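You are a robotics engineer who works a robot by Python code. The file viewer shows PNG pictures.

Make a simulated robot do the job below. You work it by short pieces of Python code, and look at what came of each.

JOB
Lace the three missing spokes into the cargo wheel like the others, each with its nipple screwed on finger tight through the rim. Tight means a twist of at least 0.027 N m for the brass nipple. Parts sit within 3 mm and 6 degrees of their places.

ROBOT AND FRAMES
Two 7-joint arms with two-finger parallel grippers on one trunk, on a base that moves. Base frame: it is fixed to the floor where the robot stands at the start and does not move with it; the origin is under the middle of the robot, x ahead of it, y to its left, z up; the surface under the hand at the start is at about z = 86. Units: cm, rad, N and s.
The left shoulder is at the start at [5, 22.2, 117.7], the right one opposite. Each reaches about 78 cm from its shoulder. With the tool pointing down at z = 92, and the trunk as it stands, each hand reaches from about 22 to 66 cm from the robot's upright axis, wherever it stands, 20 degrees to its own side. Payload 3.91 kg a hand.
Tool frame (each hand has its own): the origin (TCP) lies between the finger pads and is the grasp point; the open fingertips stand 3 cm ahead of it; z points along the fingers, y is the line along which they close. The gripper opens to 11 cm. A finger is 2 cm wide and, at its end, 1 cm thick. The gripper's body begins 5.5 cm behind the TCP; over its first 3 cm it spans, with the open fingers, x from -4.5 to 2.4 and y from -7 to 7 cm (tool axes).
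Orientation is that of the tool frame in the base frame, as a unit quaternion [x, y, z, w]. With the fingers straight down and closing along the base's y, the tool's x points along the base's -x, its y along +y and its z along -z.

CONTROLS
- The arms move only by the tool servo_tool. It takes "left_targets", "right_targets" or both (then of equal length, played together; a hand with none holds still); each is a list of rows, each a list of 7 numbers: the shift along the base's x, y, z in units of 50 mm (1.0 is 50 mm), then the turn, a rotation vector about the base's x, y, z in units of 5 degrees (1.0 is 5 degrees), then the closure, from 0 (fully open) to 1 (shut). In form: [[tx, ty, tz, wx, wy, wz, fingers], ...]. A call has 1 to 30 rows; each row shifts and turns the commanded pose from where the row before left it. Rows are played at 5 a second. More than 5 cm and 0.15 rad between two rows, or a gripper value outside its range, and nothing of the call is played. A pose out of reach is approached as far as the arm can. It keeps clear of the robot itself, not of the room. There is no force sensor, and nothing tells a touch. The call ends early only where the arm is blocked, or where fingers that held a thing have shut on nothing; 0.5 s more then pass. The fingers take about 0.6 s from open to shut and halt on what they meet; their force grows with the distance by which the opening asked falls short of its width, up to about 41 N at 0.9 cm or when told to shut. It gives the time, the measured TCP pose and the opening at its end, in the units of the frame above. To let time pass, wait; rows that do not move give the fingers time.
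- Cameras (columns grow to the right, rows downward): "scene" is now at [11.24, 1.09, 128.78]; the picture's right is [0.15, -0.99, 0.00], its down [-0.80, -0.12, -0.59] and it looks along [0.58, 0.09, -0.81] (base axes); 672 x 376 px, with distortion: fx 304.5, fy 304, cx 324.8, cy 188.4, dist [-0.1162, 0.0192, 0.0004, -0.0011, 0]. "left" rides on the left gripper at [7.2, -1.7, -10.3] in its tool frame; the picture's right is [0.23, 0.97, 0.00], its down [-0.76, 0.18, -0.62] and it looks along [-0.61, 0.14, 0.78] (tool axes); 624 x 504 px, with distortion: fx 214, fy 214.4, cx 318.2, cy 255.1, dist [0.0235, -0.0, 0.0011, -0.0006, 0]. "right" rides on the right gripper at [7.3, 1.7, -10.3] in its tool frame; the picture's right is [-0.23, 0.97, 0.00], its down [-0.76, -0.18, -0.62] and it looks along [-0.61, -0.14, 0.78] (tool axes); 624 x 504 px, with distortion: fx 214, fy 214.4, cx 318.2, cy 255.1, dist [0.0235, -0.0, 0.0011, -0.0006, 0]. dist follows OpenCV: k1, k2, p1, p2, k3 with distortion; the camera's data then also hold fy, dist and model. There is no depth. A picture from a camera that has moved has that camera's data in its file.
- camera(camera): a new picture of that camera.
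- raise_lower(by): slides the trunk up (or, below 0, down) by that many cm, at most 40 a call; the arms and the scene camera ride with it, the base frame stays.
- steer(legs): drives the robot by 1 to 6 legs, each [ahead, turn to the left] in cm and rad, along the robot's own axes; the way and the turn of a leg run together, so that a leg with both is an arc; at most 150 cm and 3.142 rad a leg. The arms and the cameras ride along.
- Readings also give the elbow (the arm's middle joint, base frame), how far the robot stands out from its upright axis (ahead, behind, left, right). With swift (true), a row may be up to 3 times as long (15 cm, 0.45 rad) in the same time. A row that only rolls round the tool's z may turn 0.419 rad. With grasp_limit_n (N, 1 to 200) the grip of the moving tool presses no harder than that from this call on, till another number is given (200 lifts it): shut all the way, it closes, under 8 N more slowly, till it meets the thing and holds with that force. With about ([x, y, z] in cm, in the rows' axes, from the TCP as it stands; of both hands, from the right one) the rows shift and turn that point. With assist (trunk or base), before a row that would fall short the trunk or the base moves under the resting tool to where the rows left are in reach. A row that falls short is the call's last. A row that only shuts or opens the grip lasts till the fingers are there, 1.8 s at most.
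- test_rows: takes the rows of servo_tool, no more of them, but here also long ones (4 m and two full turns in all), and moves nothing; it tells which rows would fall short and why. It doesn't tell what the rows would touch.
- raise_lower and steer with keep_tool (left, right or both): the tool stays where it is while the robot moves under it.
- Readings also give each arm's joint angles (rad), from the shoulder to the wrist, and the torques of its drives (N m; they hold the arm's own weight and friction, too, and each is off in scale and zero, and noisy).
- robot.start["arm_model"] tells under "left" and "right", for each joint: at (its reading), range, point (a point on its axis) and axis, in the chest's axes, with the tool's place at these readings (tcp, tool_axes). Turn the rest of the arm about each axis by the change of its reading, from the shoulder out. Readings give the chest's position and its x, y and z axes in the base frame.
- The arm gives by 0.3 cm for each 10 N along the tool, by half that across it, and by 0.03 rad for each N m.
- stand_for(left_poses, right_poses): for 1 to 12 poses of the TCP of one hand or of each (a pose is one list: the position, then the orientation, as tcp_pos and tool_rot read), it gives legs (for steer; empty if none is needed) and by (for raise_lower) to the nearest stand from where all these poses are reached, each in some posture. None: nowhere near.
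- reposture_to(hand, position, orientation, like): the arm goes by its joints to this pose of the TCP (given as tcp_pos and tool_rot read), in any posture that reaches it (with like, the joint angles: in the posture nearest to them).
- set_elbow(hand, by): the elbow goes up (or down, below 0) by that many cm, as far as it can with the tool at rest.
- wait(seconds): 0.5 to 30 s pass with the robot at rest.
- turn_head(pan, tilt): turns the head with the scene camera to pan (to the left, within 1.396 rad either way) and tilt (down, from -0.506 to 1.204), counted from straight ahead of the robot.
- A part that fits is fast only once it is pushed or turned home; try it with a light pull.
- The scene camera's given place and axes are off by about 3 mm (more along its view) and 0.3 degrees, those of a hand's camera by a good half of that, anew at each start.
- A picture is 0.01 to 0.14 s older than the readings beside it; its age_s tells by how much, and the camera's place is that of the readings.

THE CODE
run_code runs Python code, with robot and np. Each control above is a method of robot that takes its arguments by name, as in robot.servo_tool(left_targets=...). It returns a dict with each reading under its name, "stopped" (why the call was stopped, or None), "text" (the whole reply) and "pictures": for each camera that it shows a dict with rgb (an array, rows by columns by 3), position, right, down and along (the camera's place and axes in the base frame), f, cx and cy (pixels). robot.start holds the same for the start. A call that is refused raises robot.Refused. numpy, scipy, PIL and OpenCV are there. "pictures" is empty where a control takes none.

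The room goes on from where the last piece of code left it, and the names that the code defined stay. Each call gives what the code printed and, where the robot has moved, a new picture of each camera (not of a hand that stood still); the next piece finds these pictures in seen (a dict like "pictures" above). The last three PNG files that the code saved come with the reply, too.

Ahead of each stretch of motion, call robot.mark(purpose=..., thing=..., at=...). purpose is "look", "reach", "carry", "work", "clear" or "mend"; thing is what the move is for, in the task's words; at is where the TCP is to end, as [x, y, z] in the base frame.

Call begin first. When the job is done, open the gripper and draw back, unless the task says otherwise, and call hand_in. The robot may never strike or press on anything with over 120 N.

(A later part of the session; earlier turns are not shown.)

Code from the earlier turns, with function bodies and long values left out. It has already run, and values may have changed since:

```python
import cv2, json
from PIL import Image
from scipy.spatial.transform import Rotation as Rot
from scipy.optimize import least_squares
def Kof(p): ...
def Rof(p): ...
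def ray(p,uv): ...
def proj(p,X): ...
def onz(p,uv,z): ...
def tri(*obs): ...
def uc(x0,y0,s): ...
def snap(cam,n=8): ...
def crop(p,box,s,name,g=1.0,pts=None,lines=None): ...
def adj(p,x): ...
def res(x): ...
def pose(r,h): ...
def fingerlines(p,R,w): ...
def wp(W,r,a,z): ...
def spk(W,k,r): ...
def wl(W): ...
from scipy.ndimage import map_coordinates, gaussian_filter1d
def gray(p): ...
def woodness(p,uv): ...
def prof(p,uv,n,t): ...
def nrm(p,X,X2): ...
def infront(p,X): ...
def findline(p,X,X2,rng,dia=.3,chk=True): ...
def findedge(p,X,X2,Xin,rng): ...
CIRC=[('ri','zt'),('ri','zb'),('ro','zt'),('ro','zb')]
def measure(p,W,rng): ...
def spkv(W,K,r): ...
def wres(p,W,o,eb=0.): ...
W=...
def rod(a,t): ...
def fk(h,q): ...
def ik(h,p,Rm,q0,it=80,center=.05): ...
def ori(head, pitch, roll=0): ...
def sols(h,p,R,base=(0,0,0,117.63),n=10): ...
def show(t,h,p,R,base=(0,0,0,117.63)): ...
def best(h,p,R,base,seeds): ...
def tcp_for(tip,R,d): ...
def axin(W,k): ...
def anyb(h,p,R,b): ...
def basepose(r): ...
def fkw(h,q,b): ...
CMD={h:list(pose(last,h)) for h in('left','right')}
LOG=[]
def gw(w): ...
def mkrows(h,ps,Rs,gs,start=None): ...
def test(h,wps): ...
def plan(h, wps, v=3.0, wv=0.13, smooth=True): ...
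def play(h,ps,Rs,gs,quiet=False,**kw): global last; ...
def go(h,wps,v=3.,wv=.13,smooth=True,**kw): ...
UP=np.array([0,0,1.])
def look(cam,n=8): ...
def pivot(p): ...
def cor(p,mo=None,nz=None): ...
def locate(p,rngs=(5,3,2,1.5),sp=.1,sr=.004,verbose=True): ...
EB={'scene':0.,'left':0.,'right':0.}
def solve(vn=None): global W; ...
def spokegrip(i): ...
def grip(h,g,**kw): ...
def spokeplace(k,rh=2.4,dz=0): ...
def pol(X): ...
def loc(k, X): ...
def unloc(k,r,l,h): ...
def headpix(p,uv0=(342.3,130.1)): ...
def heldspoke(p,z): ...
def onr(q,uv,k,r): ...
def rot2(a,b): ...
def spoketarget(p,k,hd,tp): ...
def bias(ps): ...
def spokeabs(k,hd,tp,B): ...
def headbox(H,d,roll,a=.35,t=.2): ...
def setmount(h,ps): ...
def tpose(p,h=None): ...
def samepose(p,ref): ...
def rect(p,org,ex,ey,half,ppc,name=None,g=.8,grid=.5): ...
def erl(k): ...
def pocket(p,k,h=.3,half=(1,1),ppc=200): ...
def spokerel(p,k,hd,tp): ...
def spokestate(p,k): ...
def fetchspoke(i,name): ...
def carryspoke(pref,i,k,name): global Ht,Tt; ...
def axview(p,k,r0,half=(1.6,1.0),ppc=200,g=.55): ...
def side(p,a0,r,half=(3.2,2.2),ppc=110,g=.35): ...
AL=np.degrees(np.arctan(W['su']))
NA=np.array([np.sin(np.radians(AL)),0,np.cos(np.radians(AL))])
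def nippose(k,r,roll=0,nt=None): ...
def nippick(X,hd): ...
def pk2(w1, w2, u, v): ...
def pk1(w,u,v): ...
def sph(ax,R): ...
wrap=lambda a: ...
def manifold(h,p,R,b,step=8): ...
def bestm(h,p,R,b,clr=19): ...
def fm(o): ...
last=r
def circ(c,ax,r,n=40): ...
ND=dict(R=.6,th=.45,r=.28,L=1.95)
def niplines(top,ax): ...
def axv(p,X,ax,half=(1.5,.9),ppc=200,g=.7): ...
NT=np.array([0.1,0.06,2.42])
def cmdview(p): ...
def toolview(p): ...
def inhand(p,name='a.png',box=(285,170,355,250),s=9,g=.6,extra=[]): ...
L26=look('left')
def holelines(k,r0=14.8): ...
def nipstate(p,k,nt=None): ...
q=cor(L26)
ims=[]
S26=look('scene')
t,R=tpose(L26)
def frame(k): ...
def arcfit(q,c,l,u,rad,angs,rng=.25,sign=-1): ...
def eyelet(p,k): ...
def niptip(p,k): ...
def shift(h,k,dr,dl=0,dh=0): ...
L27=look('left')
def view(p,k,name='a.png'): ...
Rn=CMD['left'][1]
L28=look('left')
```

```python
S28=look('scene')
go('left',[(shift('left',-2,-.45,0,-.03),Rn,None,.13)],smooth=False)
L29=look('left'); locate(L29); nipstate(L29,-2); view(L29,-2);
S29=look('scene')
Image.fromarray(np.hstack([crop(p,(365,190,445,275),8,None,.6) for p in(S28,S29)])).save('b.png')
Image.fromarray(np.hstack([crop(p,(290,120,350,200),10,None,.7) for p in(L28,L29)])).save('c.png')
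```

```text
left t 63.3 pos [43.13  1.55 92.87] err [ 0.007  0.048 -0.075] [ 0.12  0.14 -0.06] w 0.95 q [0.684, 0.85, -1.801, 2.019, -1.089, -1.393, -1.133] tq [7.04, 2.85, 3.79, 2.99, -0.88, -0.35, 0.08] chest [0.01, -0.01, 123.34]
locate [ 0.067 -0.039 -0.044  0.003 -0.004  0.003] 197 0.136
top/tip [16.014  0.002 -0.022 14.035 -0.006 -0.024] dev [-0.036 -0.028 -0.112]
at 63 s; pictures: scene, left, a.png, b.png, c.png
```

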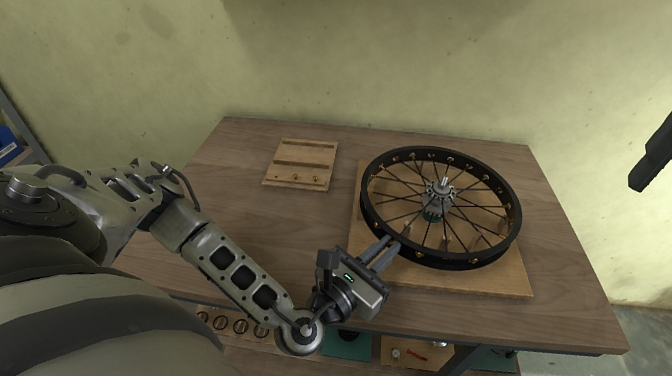

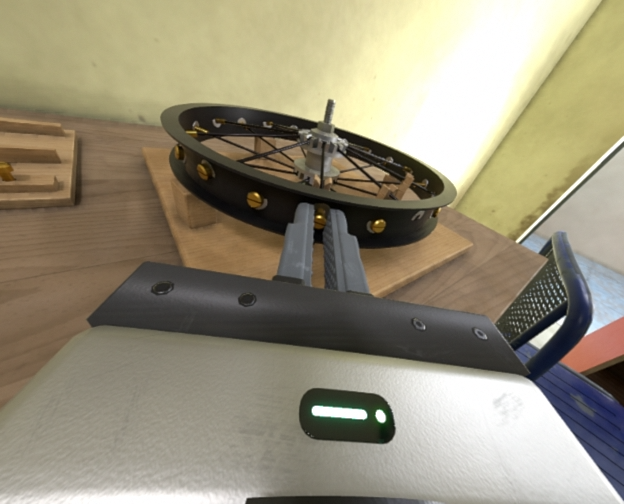

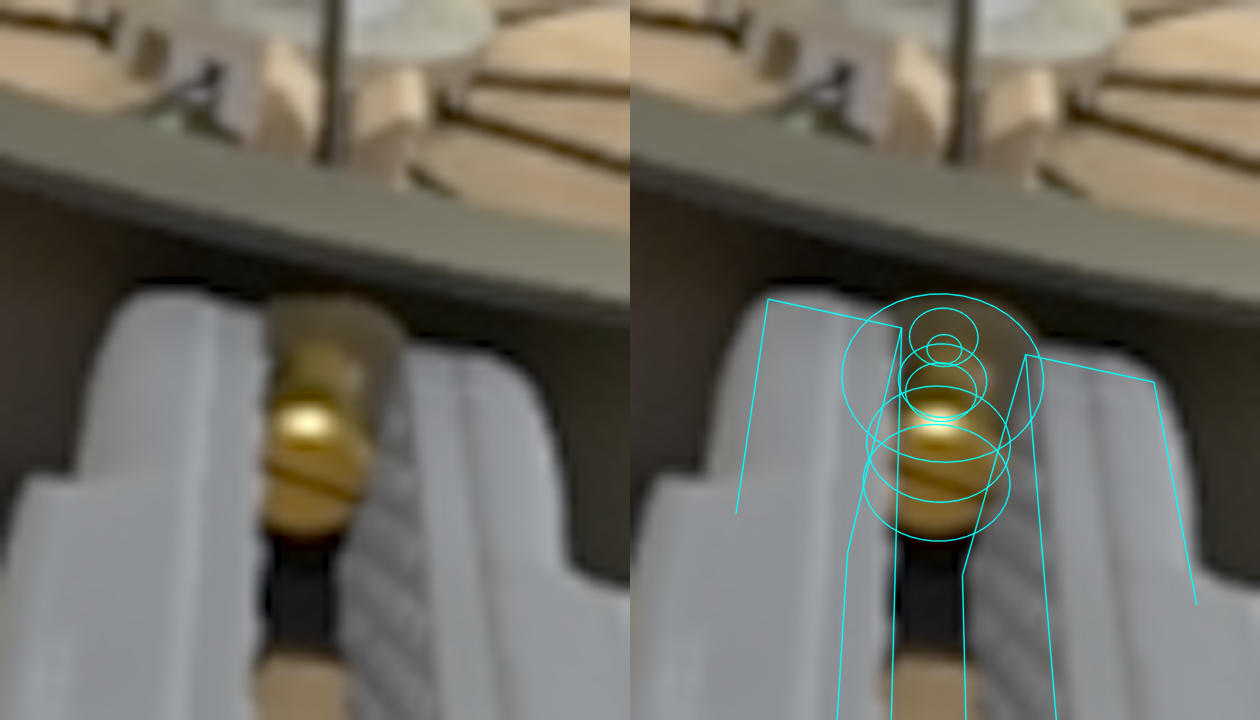

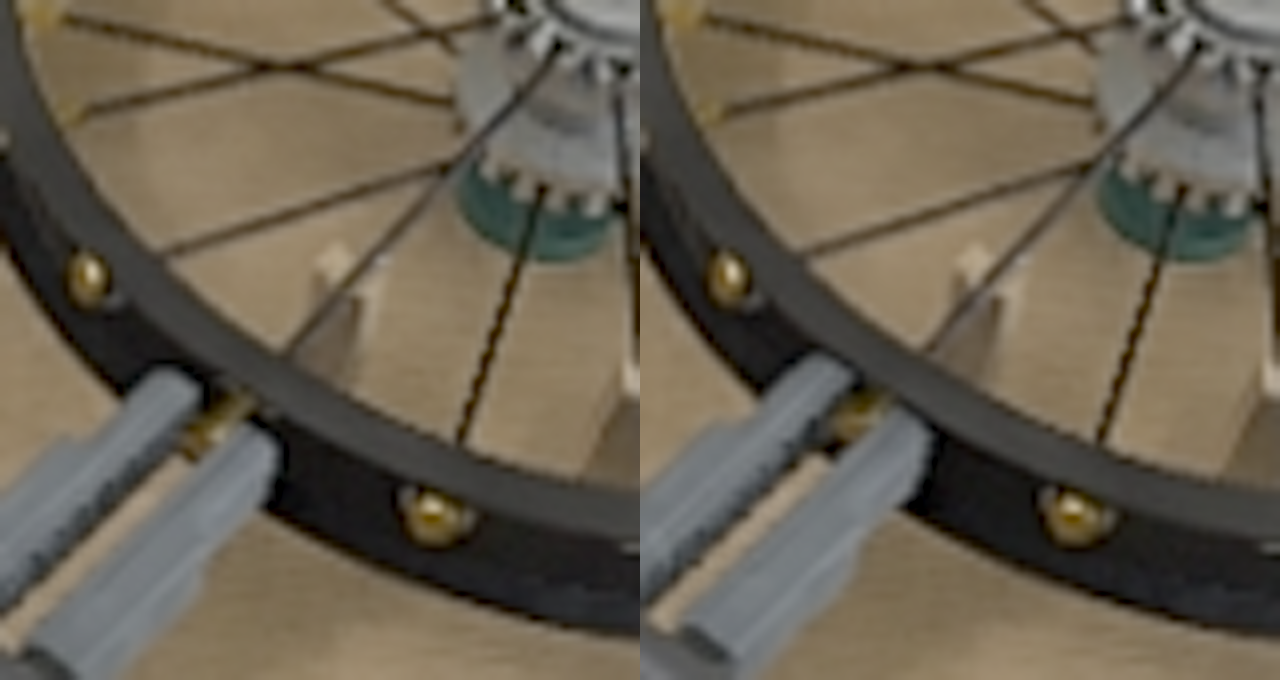

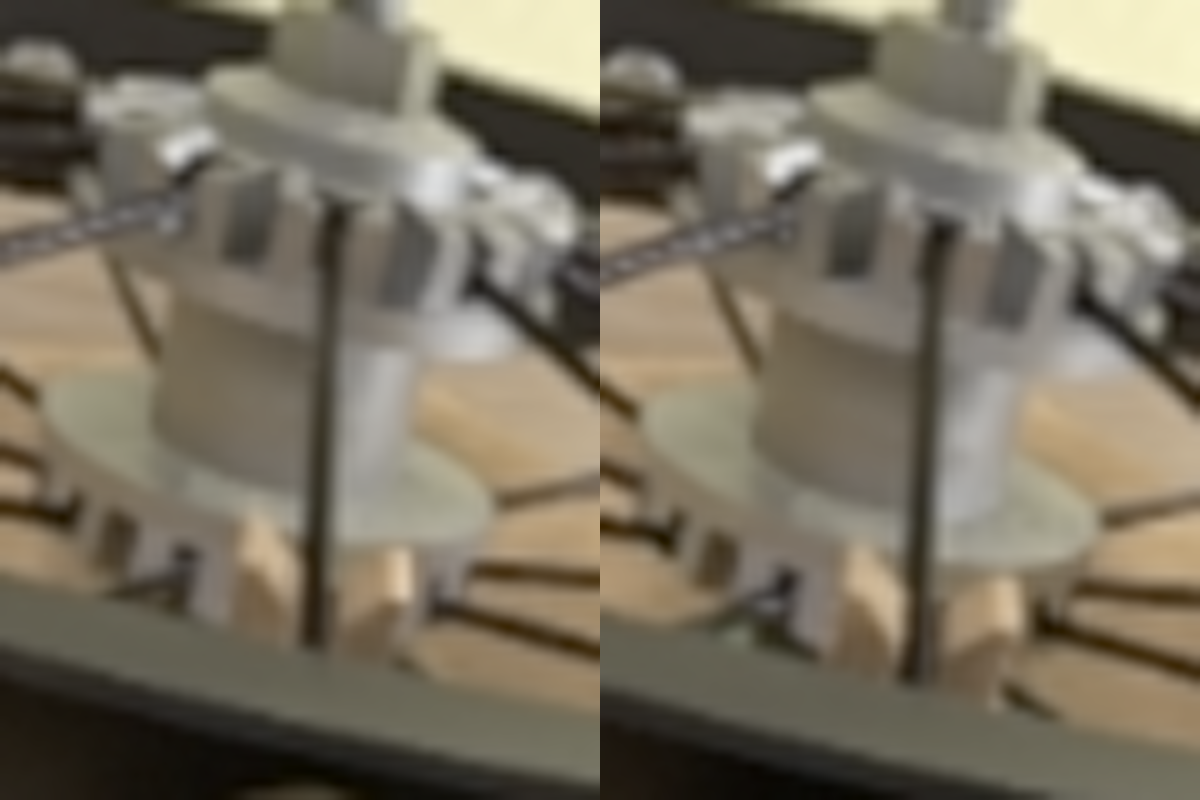

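```python
def gmask(p):
    q=toolview(p); w=p['rd'][p['cam']+'_grip_width']; m=np.zeros(p['rgb'].shape[:2],np.uint8)
    for s in(1,-1):
        for th,z0,z1 in((1.,-5.5,3.),(1.6,-5.5,.5)):
            X=[[x,s*y,z] for x in(-1,1) for y in(w/2,w/2+th) for z in(z0,z1)]; cv2.fillConvexPoly(m,cv2.convexHull(proj(q,X).astype(np.int32)),1)
    poly=np.array([[140,258],[470,305],[540,375],[624,460],[624,504],[0,504],[0,400],[80,315]])
    if p['cam']=='right': poly=np.array([[150,305],[480,252],[535,300],[624,425],[624,504],[0,504],[20,480],[112,360]])
    cv2.fillPoly(m,[poly],1); return cv2.dilate(m,np.ones((9,9),np.uint8))>0
def curves(W,cam):
    # sample points, tangent points and inside points of edges seen from outside the rim; sign: +1 dark inside
    o=[]; a=np.radians(np.arange(0,360,1.5)); mid=wp(W,(W['ri']+W['ro'])/2,a,(W['zt']+W['zb'])/2)
    for r,z in CIRC:
        X=wp(W,W[r],a,W[z]); X2=wp(W,W[r],a+.01,W[z]); v=cam-X; vr=(v[:,0]*np.cos(a)+v[:,1]*np.sin(a))/np.linalg.norm(v,axis=1)
        sil=(vr*(1 if r=='ro' else -1))*(1 if z=='zt' else -1)<-.05
        if (r,z)!=('ri','zb'): o.append((X[sil],X2[sil],mid[sil],1,r+z))
        if (r,z)==('ro','zt'): m=vr>.1; o.append((X[m],X2[m],wp(W,W['ri'],a,W['zt'])[m],-1,'lip'))
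    for k in range(20):
        c=spk(W,k,15.2); v=cam-c; ax=axin(W,k)
        if -v@ax/np.linalg.norm(v)<.45 or k in(0,2,18): continue
        _,l,u=frame(k); t=np.radians(np.arange(10,171,10))*(-1 if k%2 else 1); d=lambda t:np.cos(t)[:,None]*l+np.sin(t)[:,None]*u
        e=spk(W,k,14.76); X=e+.8*d(t); Y=X+(cam-X)*(((c-X)@ax)/((cam-X)@ax))[:,None]; m=np.linalg.norm(Y-c,axis=1)>.85
        o.append((X[m],(e+.8*d(t+.02))[m],np.tile(e,(m.sum(),1)),-1,'eye'))
        o.append((c+np.linspace(-.25,.25,6)[:,None]*l,c+np.linspace(-.2,.3,6)[:,None]*l,None,0,'slot'))
    return [x for x in o if len(x[0])]
def meas2(p,q,rng):
    if 'gm' not in p: p['gm']=gmask(p)
    out=[]
    for X,X2,Xi,sg,nm in curves(W,q['position']):
        if sg==0: continue
        uv,n=nrm(q,X,X2); n=n*np.sign(((uv-proj(q,Xi))*n).sum(1))[:,None]
        t=np.arange(-rng-4,rng+4.01,.05); pr=prof(q,uv,n,t); r=gaussian_filter1d(pr,12,axis=1,order=1)*sg
        j=np.argmax(np.where(np.abs(t)<=rng,r,-1e9),1); e=uv+n*t[j][:,None]; i=np.arange(len(X)); a,b=pr[i,j-40],pr[i,j+40]
        ok=infront(q,X)&(np.abs(t[j])<rng-.1)&((a<.75*b) if sg>0 else (b<.75*a))&(e[:,0]>4)&(e[:,0]<619)&(e[:,1]>4)&(e[:,1]<499)
        ei=np.clip(e.astype(int),0,[623,503]); ok&=~p['gm'][ei[:,1],ei[:,0]]
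        out.append((X[ok],e[ok],n[ok],np.full(ok.sum(),sg*EB[p['cam']]),nm))
    return out
def locate2(p,verbose=False):
    nz=p.get('nz',np.zeros(6))
    for rng in(5,2.5,1.5):
        o=meas2(p,cor(p,nz=nz),rng); X,e,n,eb=[np.concatenate([x[i] for x in o]) for i in range(4)]
        s=least_squares(lambda x:np.r_[(((proj(cor(p,nz=x),X)-e)*n).sum(1)+eb)/.3,x[:3]/.1,x[3:]/.004],nz,loss='soft_l1'); nz=s.x
    p['nz']=nz
    if verbose: print(nz,[(x[4],len(x[0]),np.round(np.median(((proj(cor(p),x[0])-x[1])*x[2]).sum(1)+x[3]),2).item()) for x in o if len(x[0])])
for p in(L26,L27,L28,L29): locate2(p,True); nipstate(p,-2)
```

```text
[ 0.07   0.004 -0.163 -0.001 -0.003 -0.003] [('rizt', 20, -0.05), ('rozt', 132, -0.01), ('lip', 55, -0.17), ('rozb', 58, 0.05), ('eye', 14, -0.12), ('eye', 5, 0.52), ('eye', 6, 0.07)]
top/tip [17.8   -0.049 -0.044 15.822 -0.048 -0.04 ] dev [-0.1   -0.049 -0.044]
[-0.041 -0.025 -0.152 -0.001 -0.002  0.002] [('rizt', 19, 0.13), ('rozt', 133, 0.04), ('lip', 53, -0.11), ('rozb', 57, 0.1), ('eye', 5, 0.25), ('eye', 6, 0.65)]
top/tip [16.957 -0.013 -0.124 14.978 -0.018 -0.122] dev [-0.093 -0.033 -0.154]
[ 0.081 -0.134 -0.009 -0.001 -0.002 -0.   ] [('rizt', 23, 0.04), ('rozt', 140, 0.0), ('lip', 51, -0.15), ('rozb', 56, 0.13), ('eye', 4, 0.32), ('eye', 6, 0.36)]
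top/tip [16.512 -0.011 -0.001 14.533 -0.012  0.   ] dev [ 0.012 -0.041 -0.121]
[ 0.101  0.013 -0.04   0.    -0.005 -0.   ] [('rizt', 25, 0.04), ('rozt', 137, -0.01), ('lip', 50, -0.13), ('rozb', 56, 0.15), ('eye', 4, 0.52), ('eye', 6, 0.56)]
top/tip [16.006 -0.052 -0.015 14.028 -0.055 -0.013] dev [-0.044 -0.082 -0.105]
at 63 s; pictures: none, as the robot has not moved
```

```python
def chk(h,k,name='a.png'):
    p=look(h,6); locate2(p); p['l']=nipstate(p,k); view(p,k,name); return p
go('left',[(shift('left',-2,-.3,.02,0),Rn,None,.1)],smooth=False)
L30=chk('left',-2)
```

```text
left t 64.1 pos [43.35  1.52 92.96] err [-0.034  0.167 -0.029] [ 0.12  0.14 -0.06] w 0.95 q [0.689, 0.846, -1.798, 2.014, -1.084, -1.386, -1.131] tq [6.82, 3.6, 3.84, 3.3, -0.92, -0.31, -0.05] chest [0.01, -0.01, 123.34]
top/tip [15.68  -0.008 -0.05  13.702 -0.013 -0.048] dev [-0.07  -0.058 -0.14 ]
at 64 s; pictures: scene, left, a.png
```

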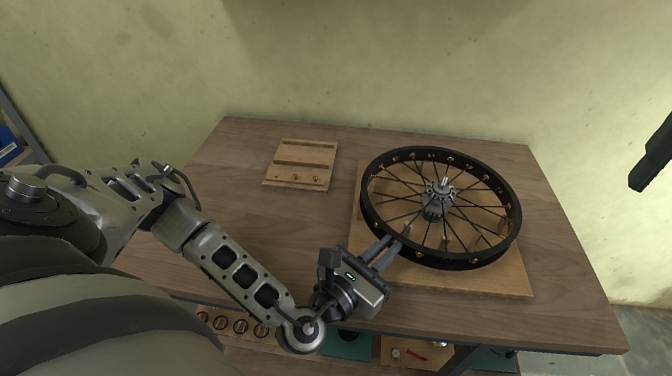

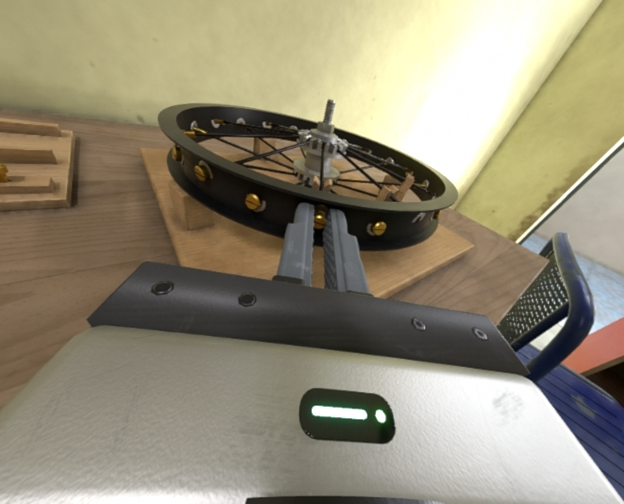

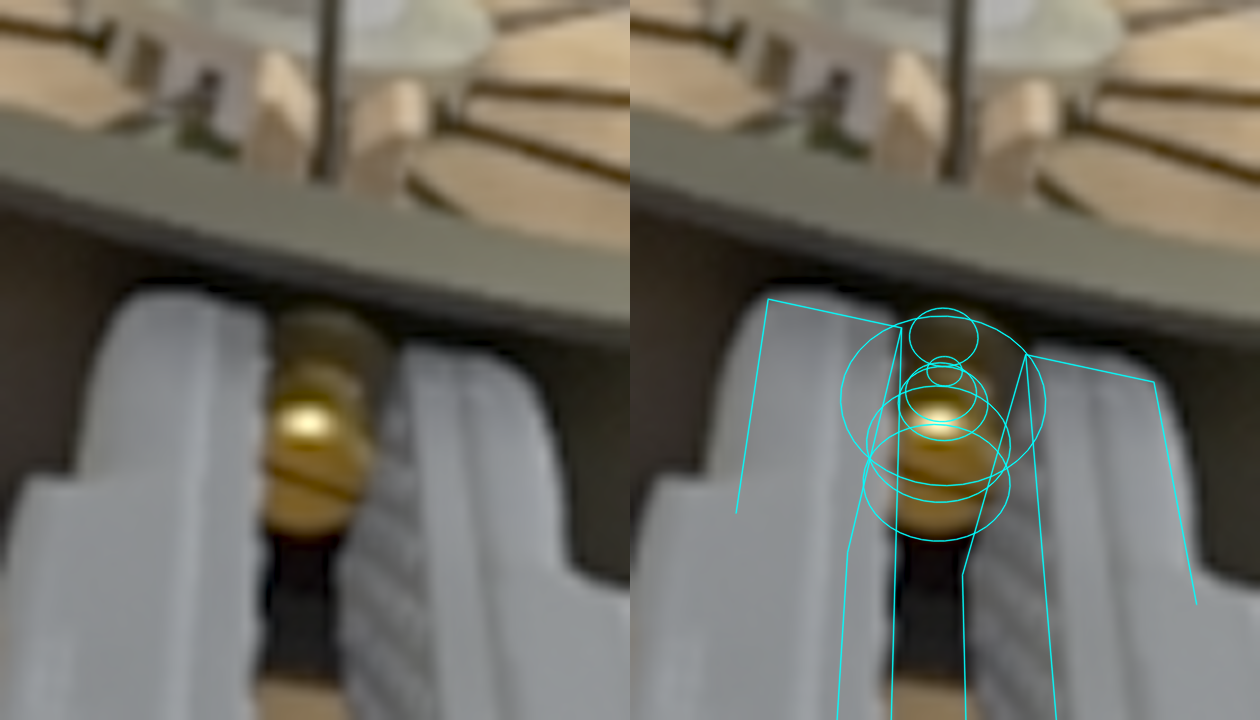

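```python
go('left',[(shift('left',-2,-.2,0,0.02),Rn,None,.1)],smooth=False)
L31=chk('left',-2)
```

```text
left t 64.8 pos [43.59  1.26 93.12] err [ 0.027 -0.005  0.082] [0.12 0.14 0.1 ] w 0.95 q [0.693, 0.846, -1.794, 2.014, -1.079, -1.381, -1.133] tq [7.09, 4.19, 3.94, 3.23, -0.84, -0.44, -0.02] chest [0.01, -0.01, 123.34]
top/tip [15.473 -0.016  0.027 13.495 -0.019  0.029] dev [-0.077 -0.066 -0.083]
at 65 s; pictures: scene, left, a.png
```

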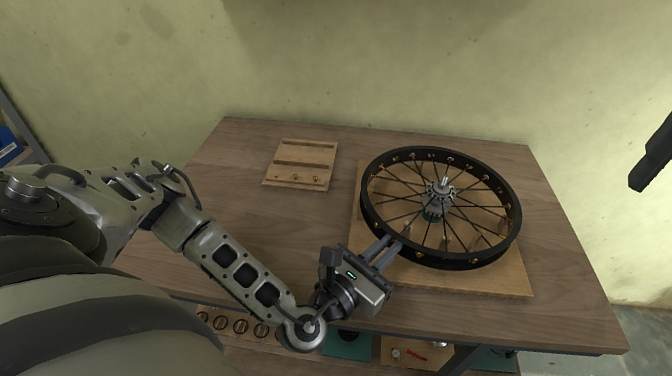

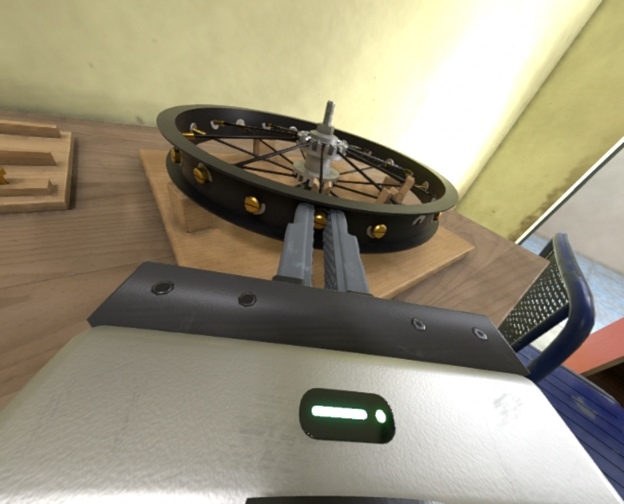

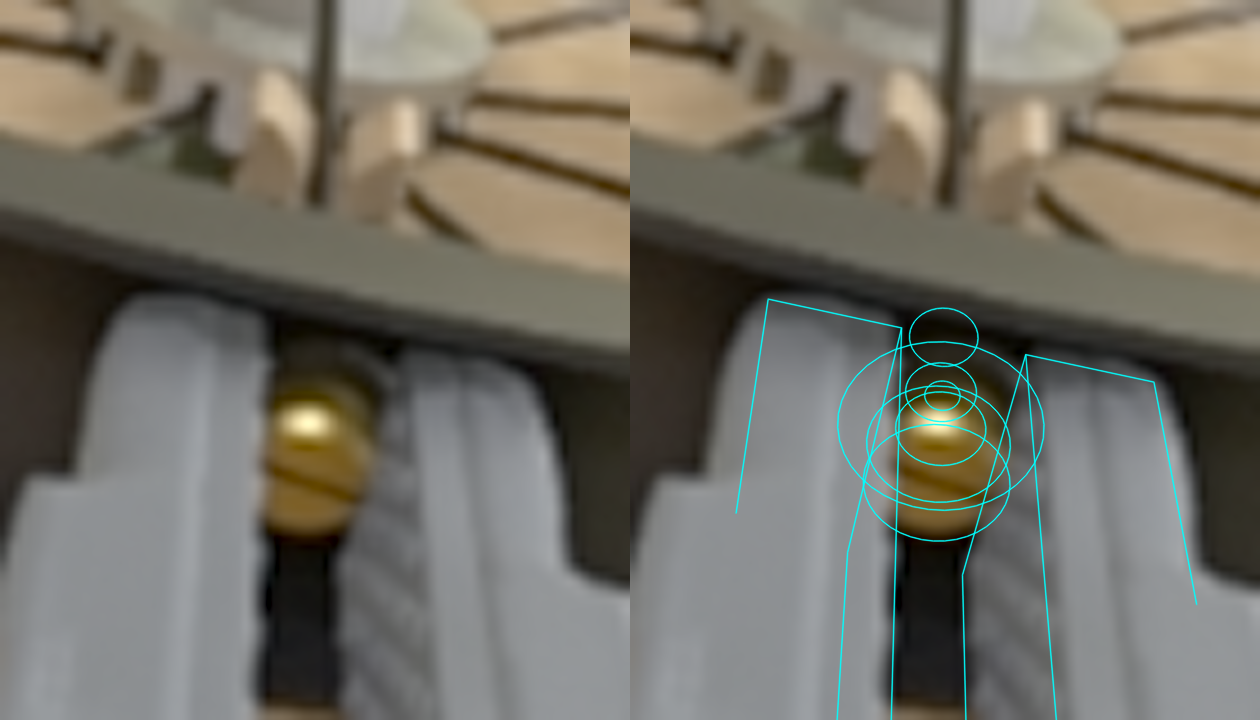

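```python
S31=look('scene')
bx=(418,180,458,215)
def dif(a,b):
    d=dict(a); d['f32']=np.clip(128+3*(b['f32']-a['f32']),0,255); return d
Image.fromarray(np.vstack([np.hstack([crop(p,bx,11,None,.7) for p in(S28,S29,S31)]),np.hstack([crop(p,bx,11,None,1) for p in(dif(S26,S28),dif(S28,S29),dif(S29,S31))])])).save('b.png')
tq=np.array([x[3]['left_joint torques'] for x in LOG[-6:]]); print(tq)
```

```text
[[ 6.53  4.21  4.03  3.69 -0.84 -0.36  0.06]
 [ 6.63  3.93  3.79  3.23 -0.92 -0.35  0.05]
 [ 6.73  2.97  4.45  2.83 -0.87 -0.34  0.03]
 [ 7.04  2.85  3.79  2.99 -0.88 -0.35  0.08]
 [ 6.82  3.6   3.84  3.3  -0.92 -0.31 -0.05]
 [ 7.09  4.19  3.94  3.23 -0.84 -0.44 -0.02]]
at 65 s; pictures: b.png
```

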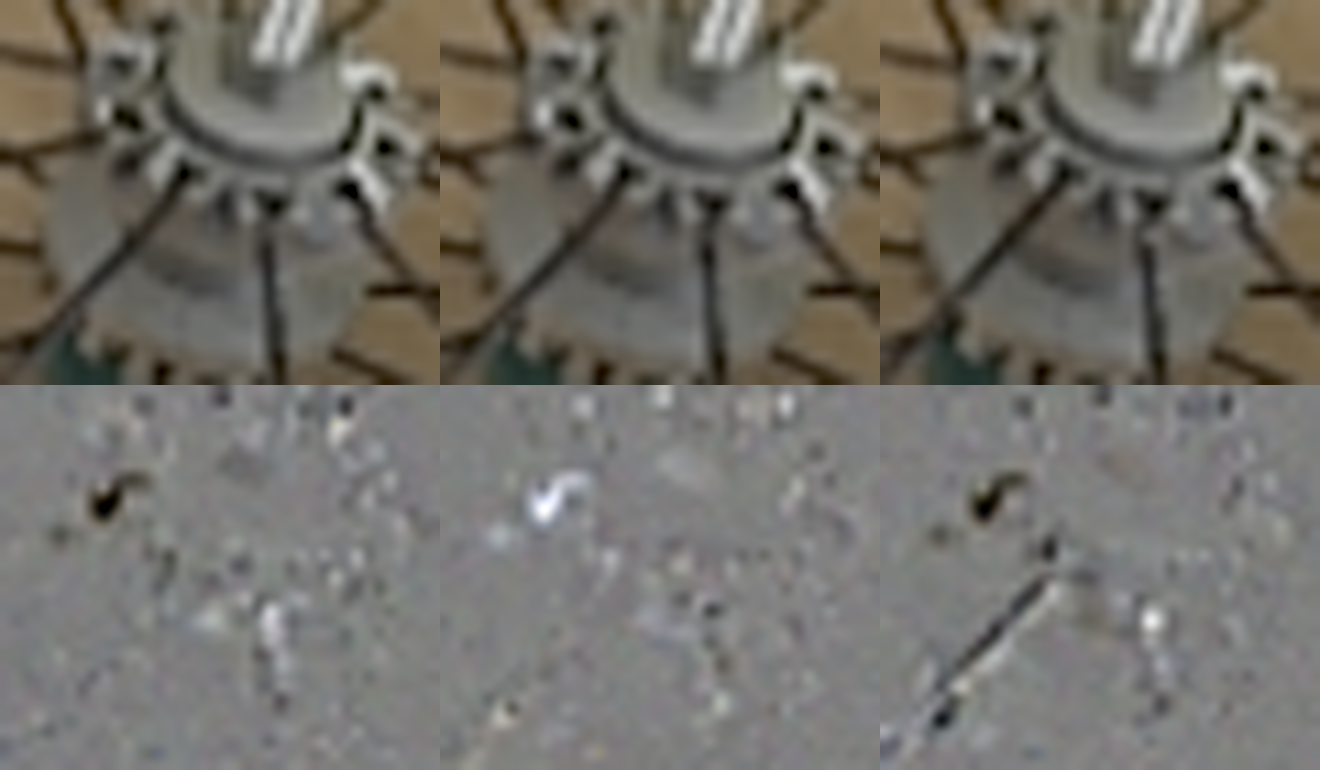

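```python
def spokeoff(p,k,rs=((3.3,6),(6,9.5),(11.8,13))):
    q=cor(p); out=[]
    for r0,r1 in rs:
        rr=np.linspace(r0,r1,20); X=spk(W,k,rr); o,n,ok=findline(q,X,spk(W,k,rr+.1),2.,chk=False); d=((o-proj(q,X))*n).sum(1)
        out.append(round(float(np.mean(d[ok])),2) if ok.sum()>3 else None)
    X=spk(W,k,np.array([6.])); u,n=nrm(q,X,spk(W,k,np.array([6.1])))
    return out,'px per cm lat/up',round(float(((proj(q,X+erl(k)[1])-u)*n).sum()),1),round(float(((proj(q,X+UP)-u)*n).sum()),1)
for p in(S28,S29,S31): locate(p,verbose=False); print(spokeoff(p,-2),spokeoff(p,0)[0])
for p in(L26,L28,L29,L30,L31): print(spokeoff(p,-2))
Image.fromarray(np.hstack([crop(p,(305,130,340,195),12,None,.7) for p in(L29,L30,L31)])).save('c.png')
crop(dif(S29,S31),(370,180,470,265),11,'b.png',1);
```

```text
([-0.03, 0.03, None], 'px per cm lat/up', -5.3, 1.6) [0.25, 0.01, None]
([-0.02, 0.16, None], 'px per cm lat/up', -5.2, 1.6) [0.25, 0.09, None]
([0.16, 0.16, None], 'px per cm lat/up', -5.2, 1.6) [0.26, 0.28, None]
([0.08, None, None], 'px per cm lat/up', -9.3, -1.9)
([-0.19, -0.04, None], 'px per cm lat/up', -9.7, -1.9)
([0.05, 0.26, None], 'px per cm lat/up', -9.8, -2.0)
([0.17, 0.22, None], 'px per cm lat/up', -9.9, -1.9)
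([0.56, 0.5, None], 'px per cm lat/up', -10.0, -2.0)
at 65 s; pictures: c.png, b.png
```

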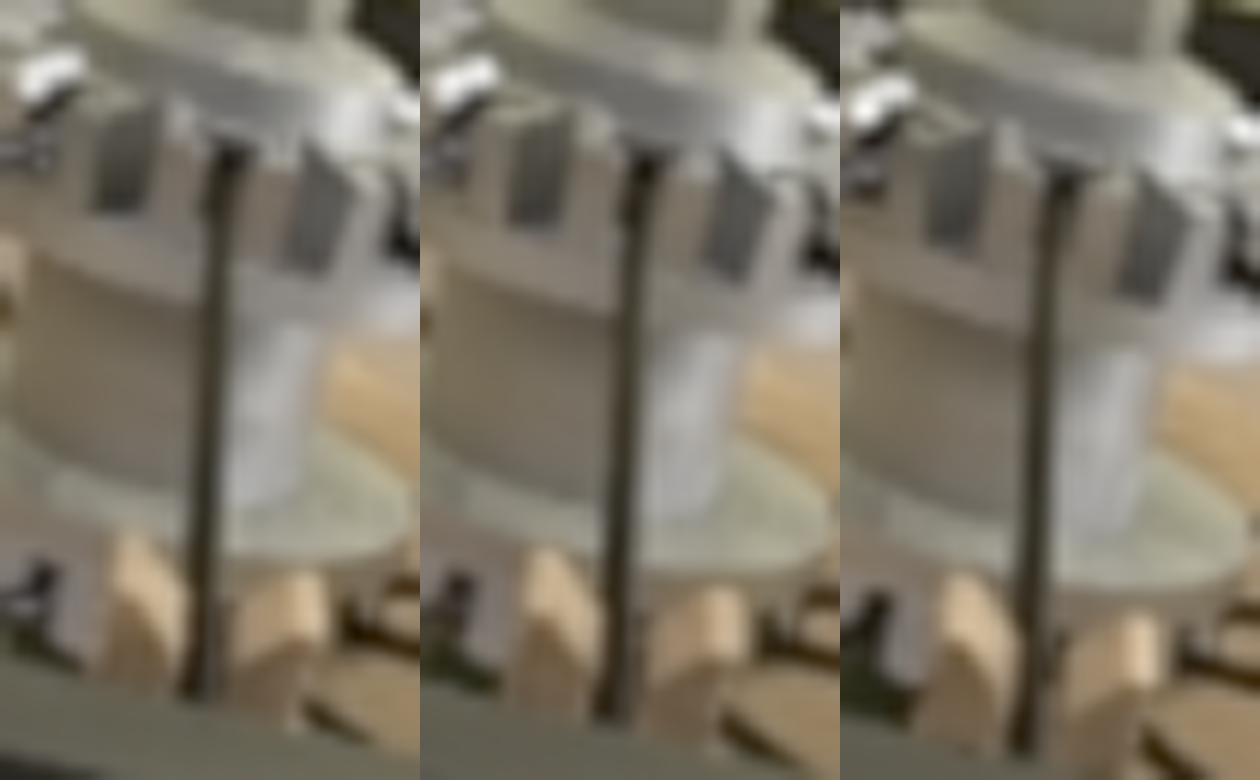

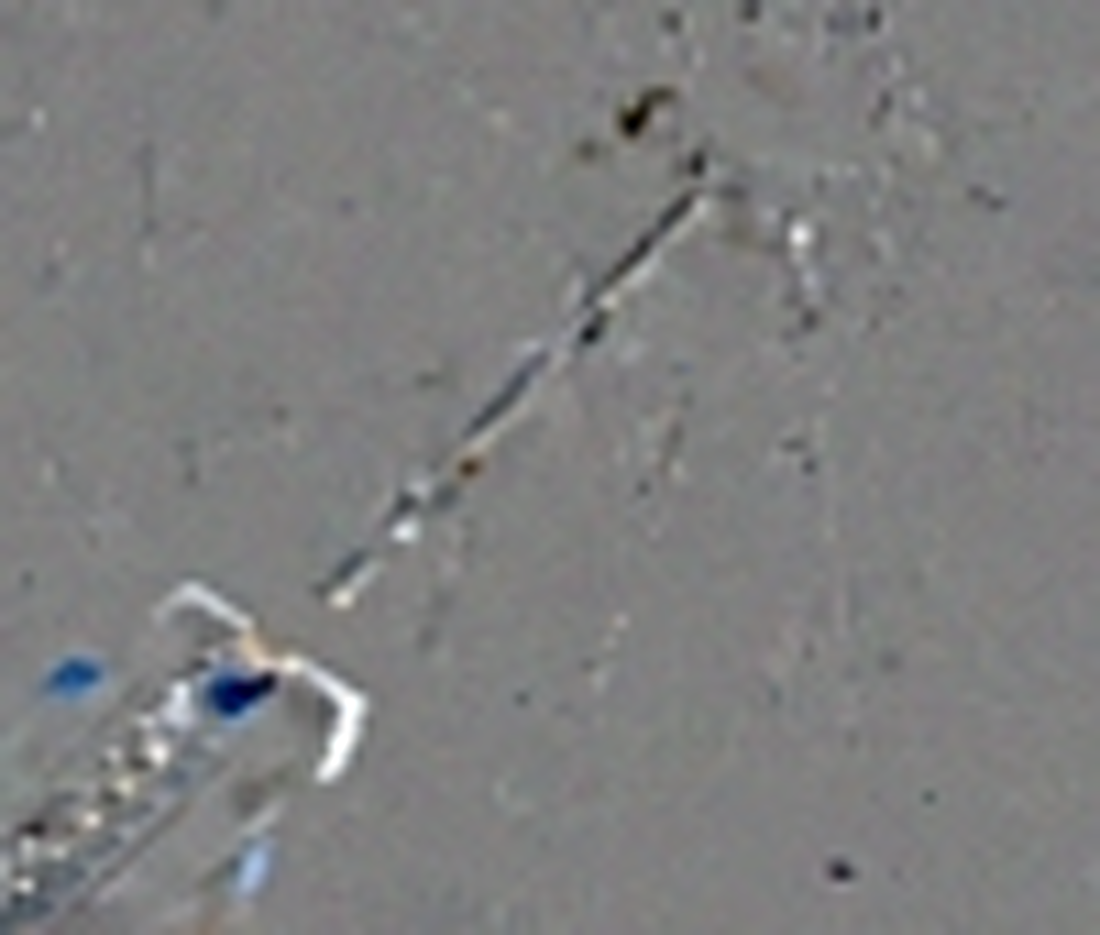

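```python
NP=np.array([0.08,0.02,2.42])
SC=dict(h='left',k=-2,P=CMD['left'][0]+Rn.apply(NP),R=Rn,roll=0.,dr=0.)
def scpose(roll,dr):
    ax=axin(W,SC['k']); R=Rot.from_rotvec(ax*np.radians(roll))*SC['R']; return SC['P']-ax*dr-R.apply(NP),R
def scrows(seq):
    ps,Rs,gs=[],[],[]
    for roll,dr,g,n in seq:
        for i in range(1,n+1):
            p,R=scpose(SC['roll']+(roll-SC['roll'])*i/n,SC['dr']+(dr-SC['dr'])*i/n); ps.append(p);Rs.append(R);gs.append(g)
        SC['roll'],SC['dr']=roll,dr
    return ps,Rs,gs
def sc(seq,**kw): return play(SC['h'],*scrows(seq),**kw)
def face(p,k,r=15.45,half=(2.4,2.),ppc=130,g=.6):
    ax,l,u=frame(k); return rect(p,spk(W,k,r),l,-u,half,ppc,g=g)
def chk(h,k,r=15.45):
    p=look(h,6); locate2(p); p['l']=nipstate(p,k)
    Image.fromarray(np.hstack([crop(p,(275,160,365,260),7,None,.6),face(p,k,r,(2.,2.),175)[:700]])).save('a.png'); return p
robot.mark(purpose='work',thing='screw the first nipple onto its spoke',at=CMD['left'][0].tolist())
sc([(20,0,1.,4)])
L32=chk('left',-2)
```

```text
left t 66.0 pos [43.47  1.19 92.95] err [-0.053  0.011 -0.079] [-0.11  0.22  0.16] w 0.95 q [0.7, 0.806, -1.808, 2.0, -1.054, -1.457, -1.492] tq [7.19, 2.39, 3.71, 3.14, -1.0, -0.45, -0.06] chest [0.0, -0.01, 123.34]
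top/tip [15.464 -0.015 -0.032 13.486 -0.025 -0.031] dev [-0.083 -0.07  -0.127]
at 66 s; pictures: scene, left, a.png
```

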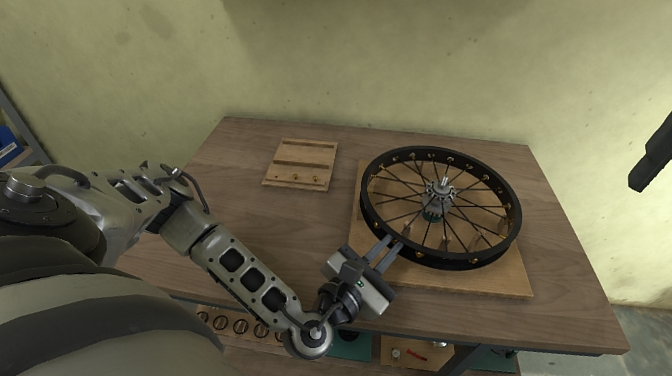

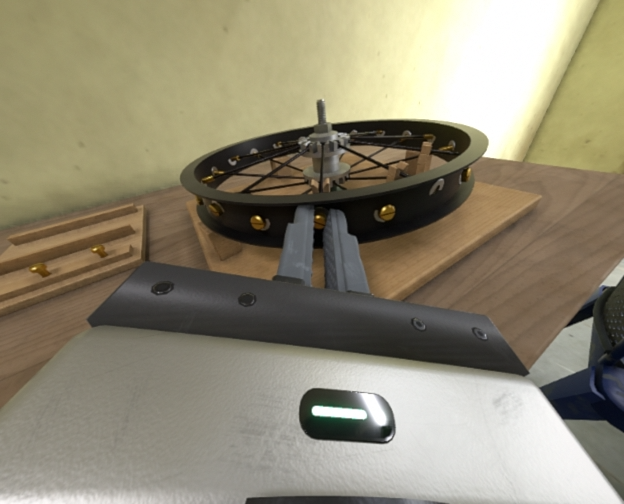

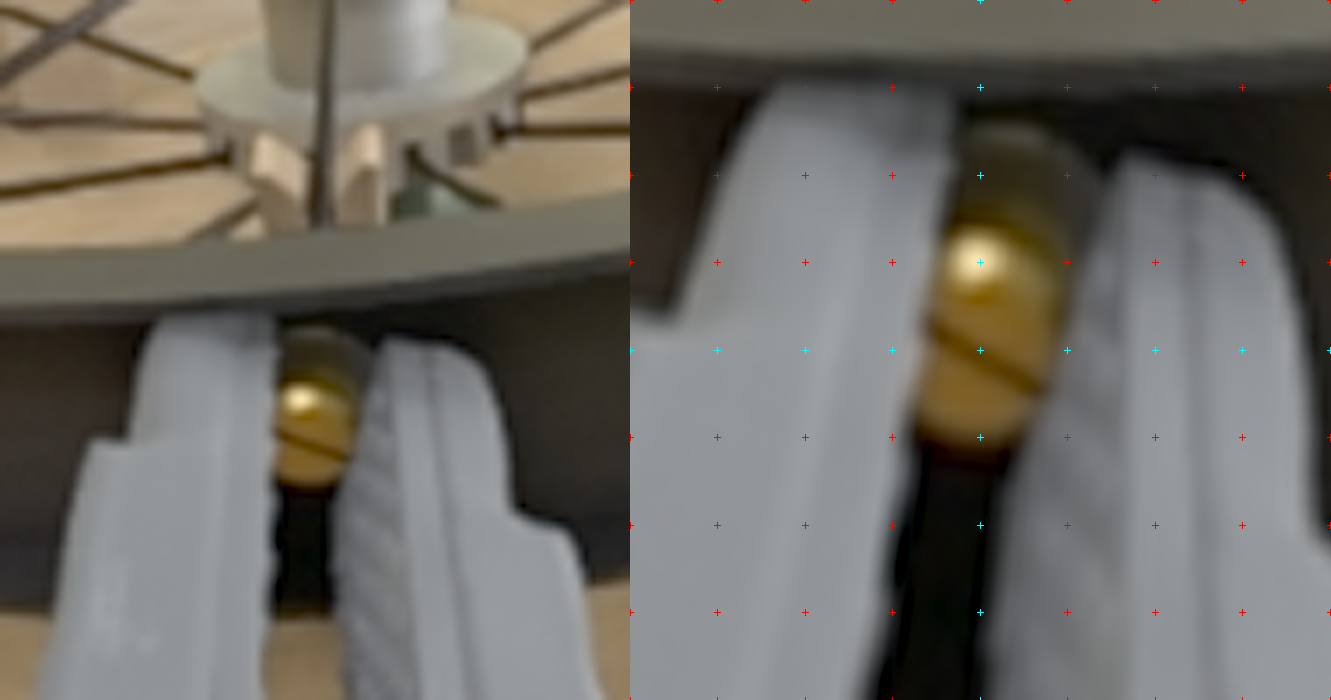

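```python
GO=gw(1.5)
sc([(20,0,GO,2),(-20,0.03,GO,5)])
L33=chk('left',-2)
```

```text
left t 68.1 pos [43.62  1.34 93.06] err [ 0.04  -0.02   0.049] [0.14 0.27 0.16] w 1.45 q [0.675, 0.878, -1.773, 2.012, -1.124, -1.314, -0.763] tq [6.59, 3.68, 3.97, 3.02, -0.89, -0.45, -0.04] chest [0.01, -0.01, 123.35]
top/tip [15.526 -0.064  0.072 13.547 -0.066  0.068] dev [-0.056 -0.105 -0.051]
at 68 s; pictures: scene, left, a.png
```

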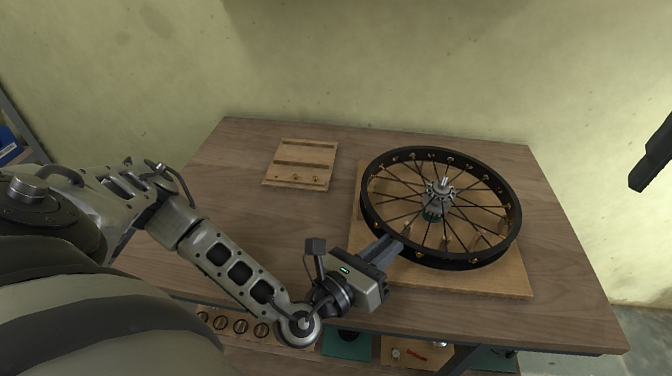

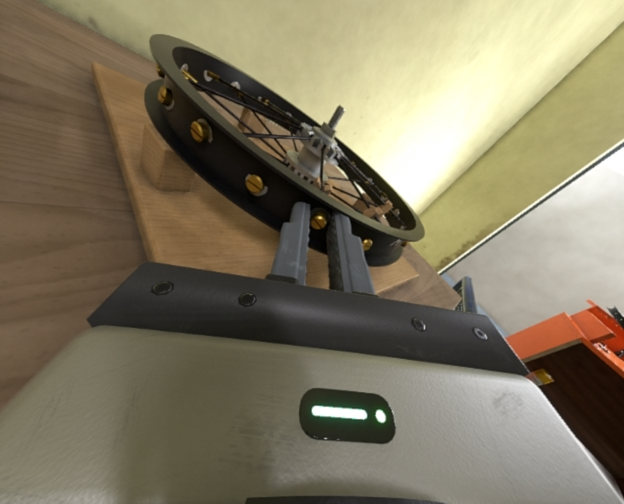

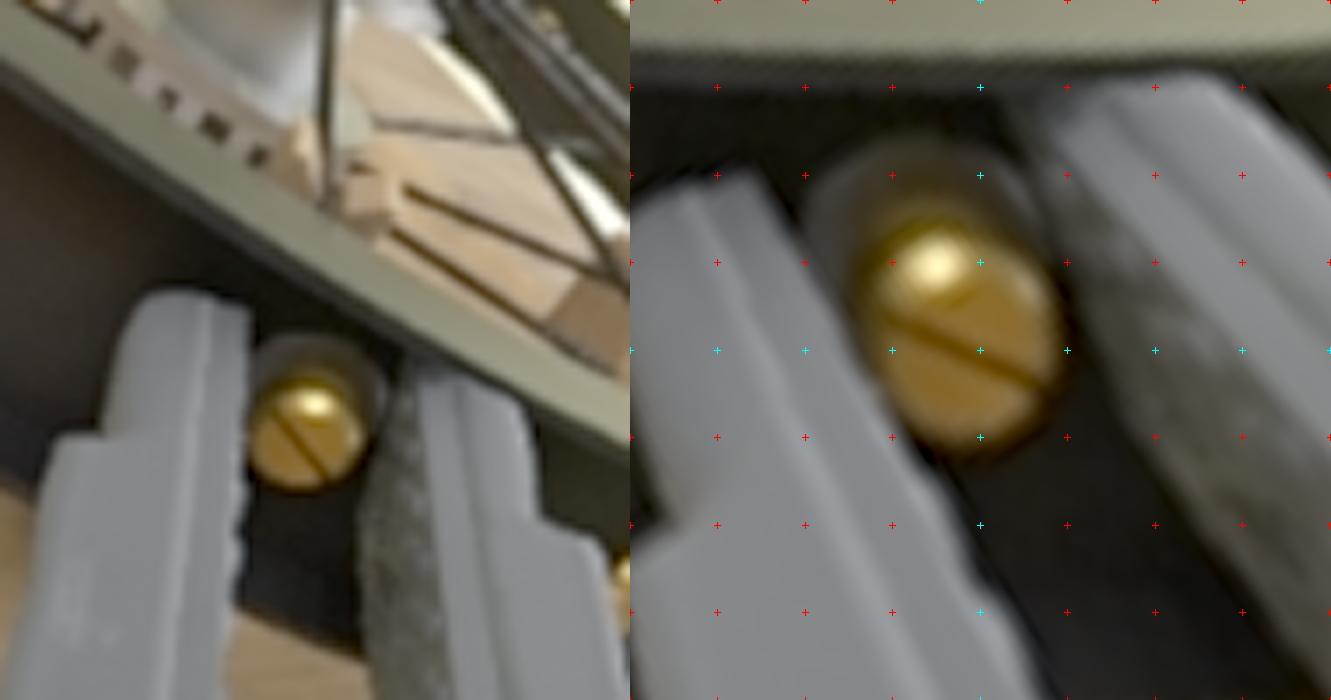

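```python
def slot(p,k,r=15.35):
    ax,l,u=frame(k); q=cor(p); c=spk(W,k,r)
    v=q['position']-c; a0=np.degrees(np.arctan2(-v@u,-v@l)); ctr=arcfit(q,c,l,u,.55,a0+np.arange(-30,31,4),.2)
    xs=np.arange(-.9,.901,.02); X=c+xs[None,:,None]*l-xs[:,None,None]*u; uv=proj(q,X.reshape(-1,3))
    im=np.log(5+np.clip(map_coordinates(gray(q),[uv[:,1],uv[:,0]],order=3),0,None)).reshape(len(xs),-1); best=(-1e9,0,0)
    s=np.arange(-.33,.331,.03); offs=np.arange(-.14,.141,.01)
    for a in np.arange(0,180,1.):
        d=np.array([np.cos(np.radians(a)),np.sin(np.radians(a))]); n=np.array([-d[1],d[0]])
        f=lambda o:map_coordinates(im,[(s[None]*d[1]+o[:,None]*n[1]+.9)/.02,(s[None]*d[0]+o[:,None]*n[0]+.9)/.02],order=1)
        sc_=np.clip(np.minimum(f(offs+.11),f(offs-.11))-f(offs),-.1,.4).mean(1); j=np.argmax(sc_)
        if sc_[j]>best[0]: best=(sc_[j],a,offs[j])
    e=np.array([np.cos(np.radians(a0)),np.sin(np.radians(a0))]); tn=np.hypot(v@l,v@u)/abs(v@ax)
    return round(float(best[1])),round(float(best[0]),2),round(float(r+(ctr[:2]@e+ctr[2]-.55)/tn),2)
print(slot(L31,-2),slot(L32,-2),slot(L33,-2),'laced',slot(L33,-3,15.2),slot(L32,-1,15.2))
HIST=[]
def peek(tag):
    p=look(SC['h'],4); locate2(p); t,R=tpose(p); s=slot(p,SC['k']); HIST.append((tag,p,s))
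    print(tag,'t',last['clock'],'w',last[SC['h']+'_grip_width'],'slot,score,r',s,'tool',loc(SC['k'],t+R.apply(NT))[0].round(2),'tq',last[SC['h']+'_joint torques'][4:]); return p
def sheet(n=8,name='a.png'):
    ims=[face(x[1],SC['k'],15.35,(1.25,1.25),130) for x in HIST[-n:]]
    while len(ims)%4: ims.append(0*ims[0])
    Image.fromarray(np.vstack([np.hstack(ims[i:i+4]) for i in range(0,len(ims),4)])).save(name)
def stroke(d0,d1,A=20,F_=15,both=True):
    sc([(-A,d0,1.,1)],quiet=True,grasp_limit_n=F_)
    assert .8<last[SC['h']+'_grip_width']<1.15,last['text']
    sc([(A,d1,1.,5)],quiet=True)
    if both: peek('turned')
    sc([(A,d1,GO,1),(-A,d0,GO,5)],quiet=True); peek('back')
for i in range(3): stroke(.03,.0)
sheet(6)
```

```text
(9, 0.34, 15.29) (30, 0.36, 15.38) (23, 0.39, 15.32) laced (0, 0.4, 15.19) (179, 0.37, 15.18)
turned t 70.1 w 0.96 slot,score,r (61, 0.23, 15.35) tool [15.48 -0.02  0.04] tq [-1.05, -0.42, 0.04]
back t 71.8 w 1.45 slot,score,r (61, 0.05, 15.29) tool [15.51 -0.05  0.07] tq [-0.83, -0.34, -0.07]
turned t 73.7 w 0.94 slot,score,r (93, 0.13, 15.32) tool [15.46  0.01  0.02] tq [-0.83, -0.25, 0.04]
back t 75.6 w 1.46 slot,score,r (88, 0.26, 15.27) tool [15.49 -0.09  0.05] tq [-1.03, -0.5, 0.01]
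turned t 77.6 w 0.98 slot,score,r (129, 0.27, 15.34) tool [15.47  0.03 -0.01] tq [-1.02, -0.33, 0.07]
back t 79.4 w 1.49 slot,score,r (120, 0.4, 15.29) tool [15.5 -0.   0.1] tq [-1.02, -0.34, 0.01]
at 79 s; pictures: scene, a.png
```

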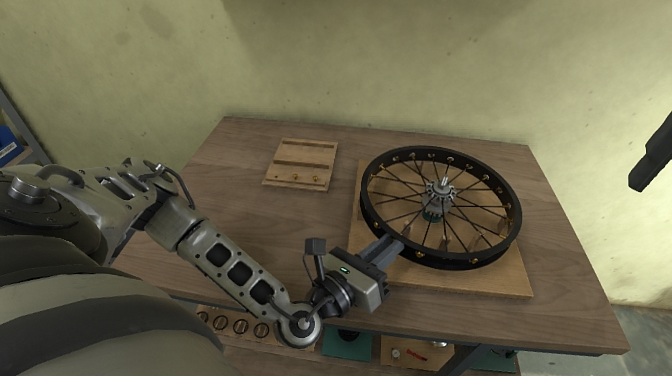

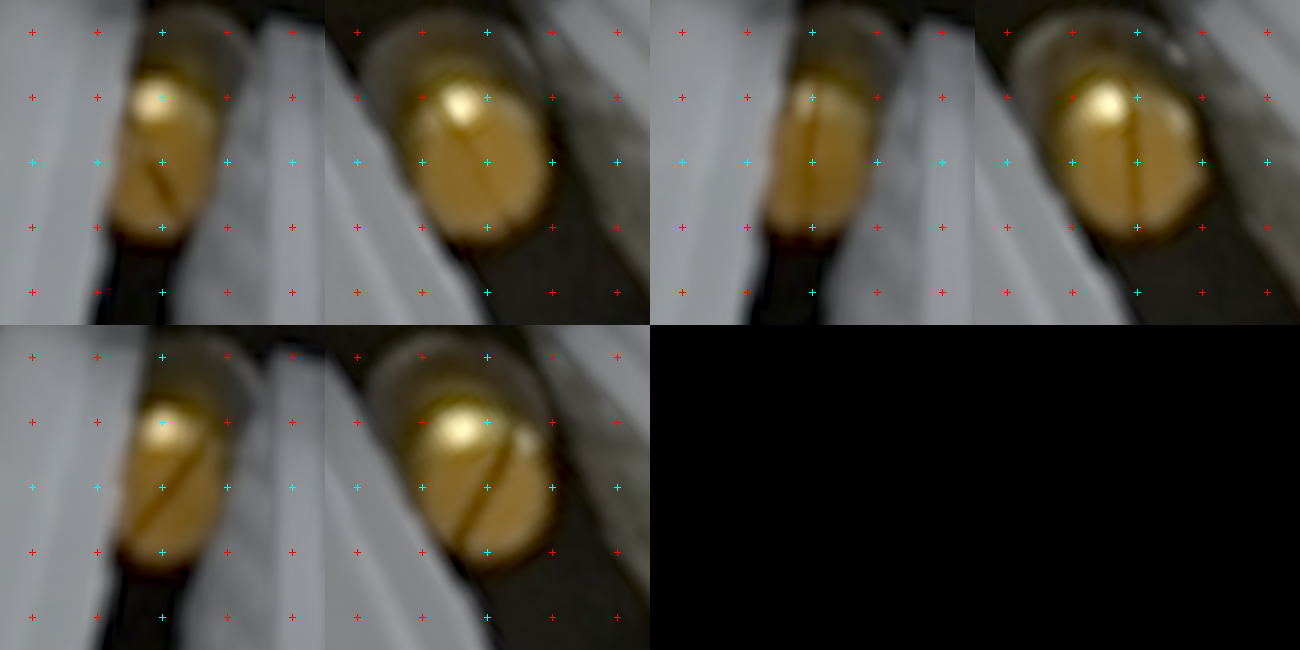

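```python
def stroke(d0,d1,A=20,F_=15,both=True):
    sc([(-A,d0,1.,1)],quiet=True,grasp_limit_n=F_)
    assert .8<last[SC['h']+'_grip_width']<1.15,last['text']
    if both:
        sc([(A,d1,1.,5)],quiet=True); peek('turned'); sc([(A,d1,GO,2),(-A,d0,GO,5)],quiet=True)
    else: sc([(A,d1,1.,5),(A,d1,1.,1),(A,d1,GO,2),(-A,d0,GO,5)],quiet=True)
    peek('back')
for i in range(4): stroke(.03,.0,F_=10)
sheet(8)
```

```text
turned t 81.3 w 0.96 slot,score,r (160, 0.36, 15.35) tool [15.51  0.03  0.04] tq [-0.75, -0.47, -0.01]
back t 83.5 w 1.5 slot,score,r (154, 0.36, 15.27) tool [15.46 -0.06 -0.02] tq [-0.93, -0.36, 0.01]
turned t 85.9 w 0.97 slot,score,r (12, 0.37, 15.33) tool [15.45 -0.04 -0.01] tq [-0.95, -0.41, -0.03]
back t 88.0 w 1.49 slot,score,r (3, 0.39, 15.26) tool [15.52 -0.09  0.  ] tq [-0.87, -0.43, -0.08]
turned t 89.9 w 0.99 slot,score,r (41, 0.39, 15.33) tool [15.48 -0.03 -0.01] tq [-1.05, -0.47, 0.02]
back t 92.0 w 1.47 slot,score,r (32, 0.37, 15.3) tool [15.48 -0.04  0.03] tq [-0.95, -0.44, -0.04]
turned t 94.2 w 0.99 slot,score,r (68, 0.38, 15.27) tool [15.47 -0.03  0.06] tq [-1.47, -0.6, -0.05]
back t 96.4 w 1.48 slot,score,r (63, 0.06, 15.31) tool [15.49  0.    0.06] tq [-0.98, -0.54, 0.0]
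at 96 s; pictures: scene, a.png
```

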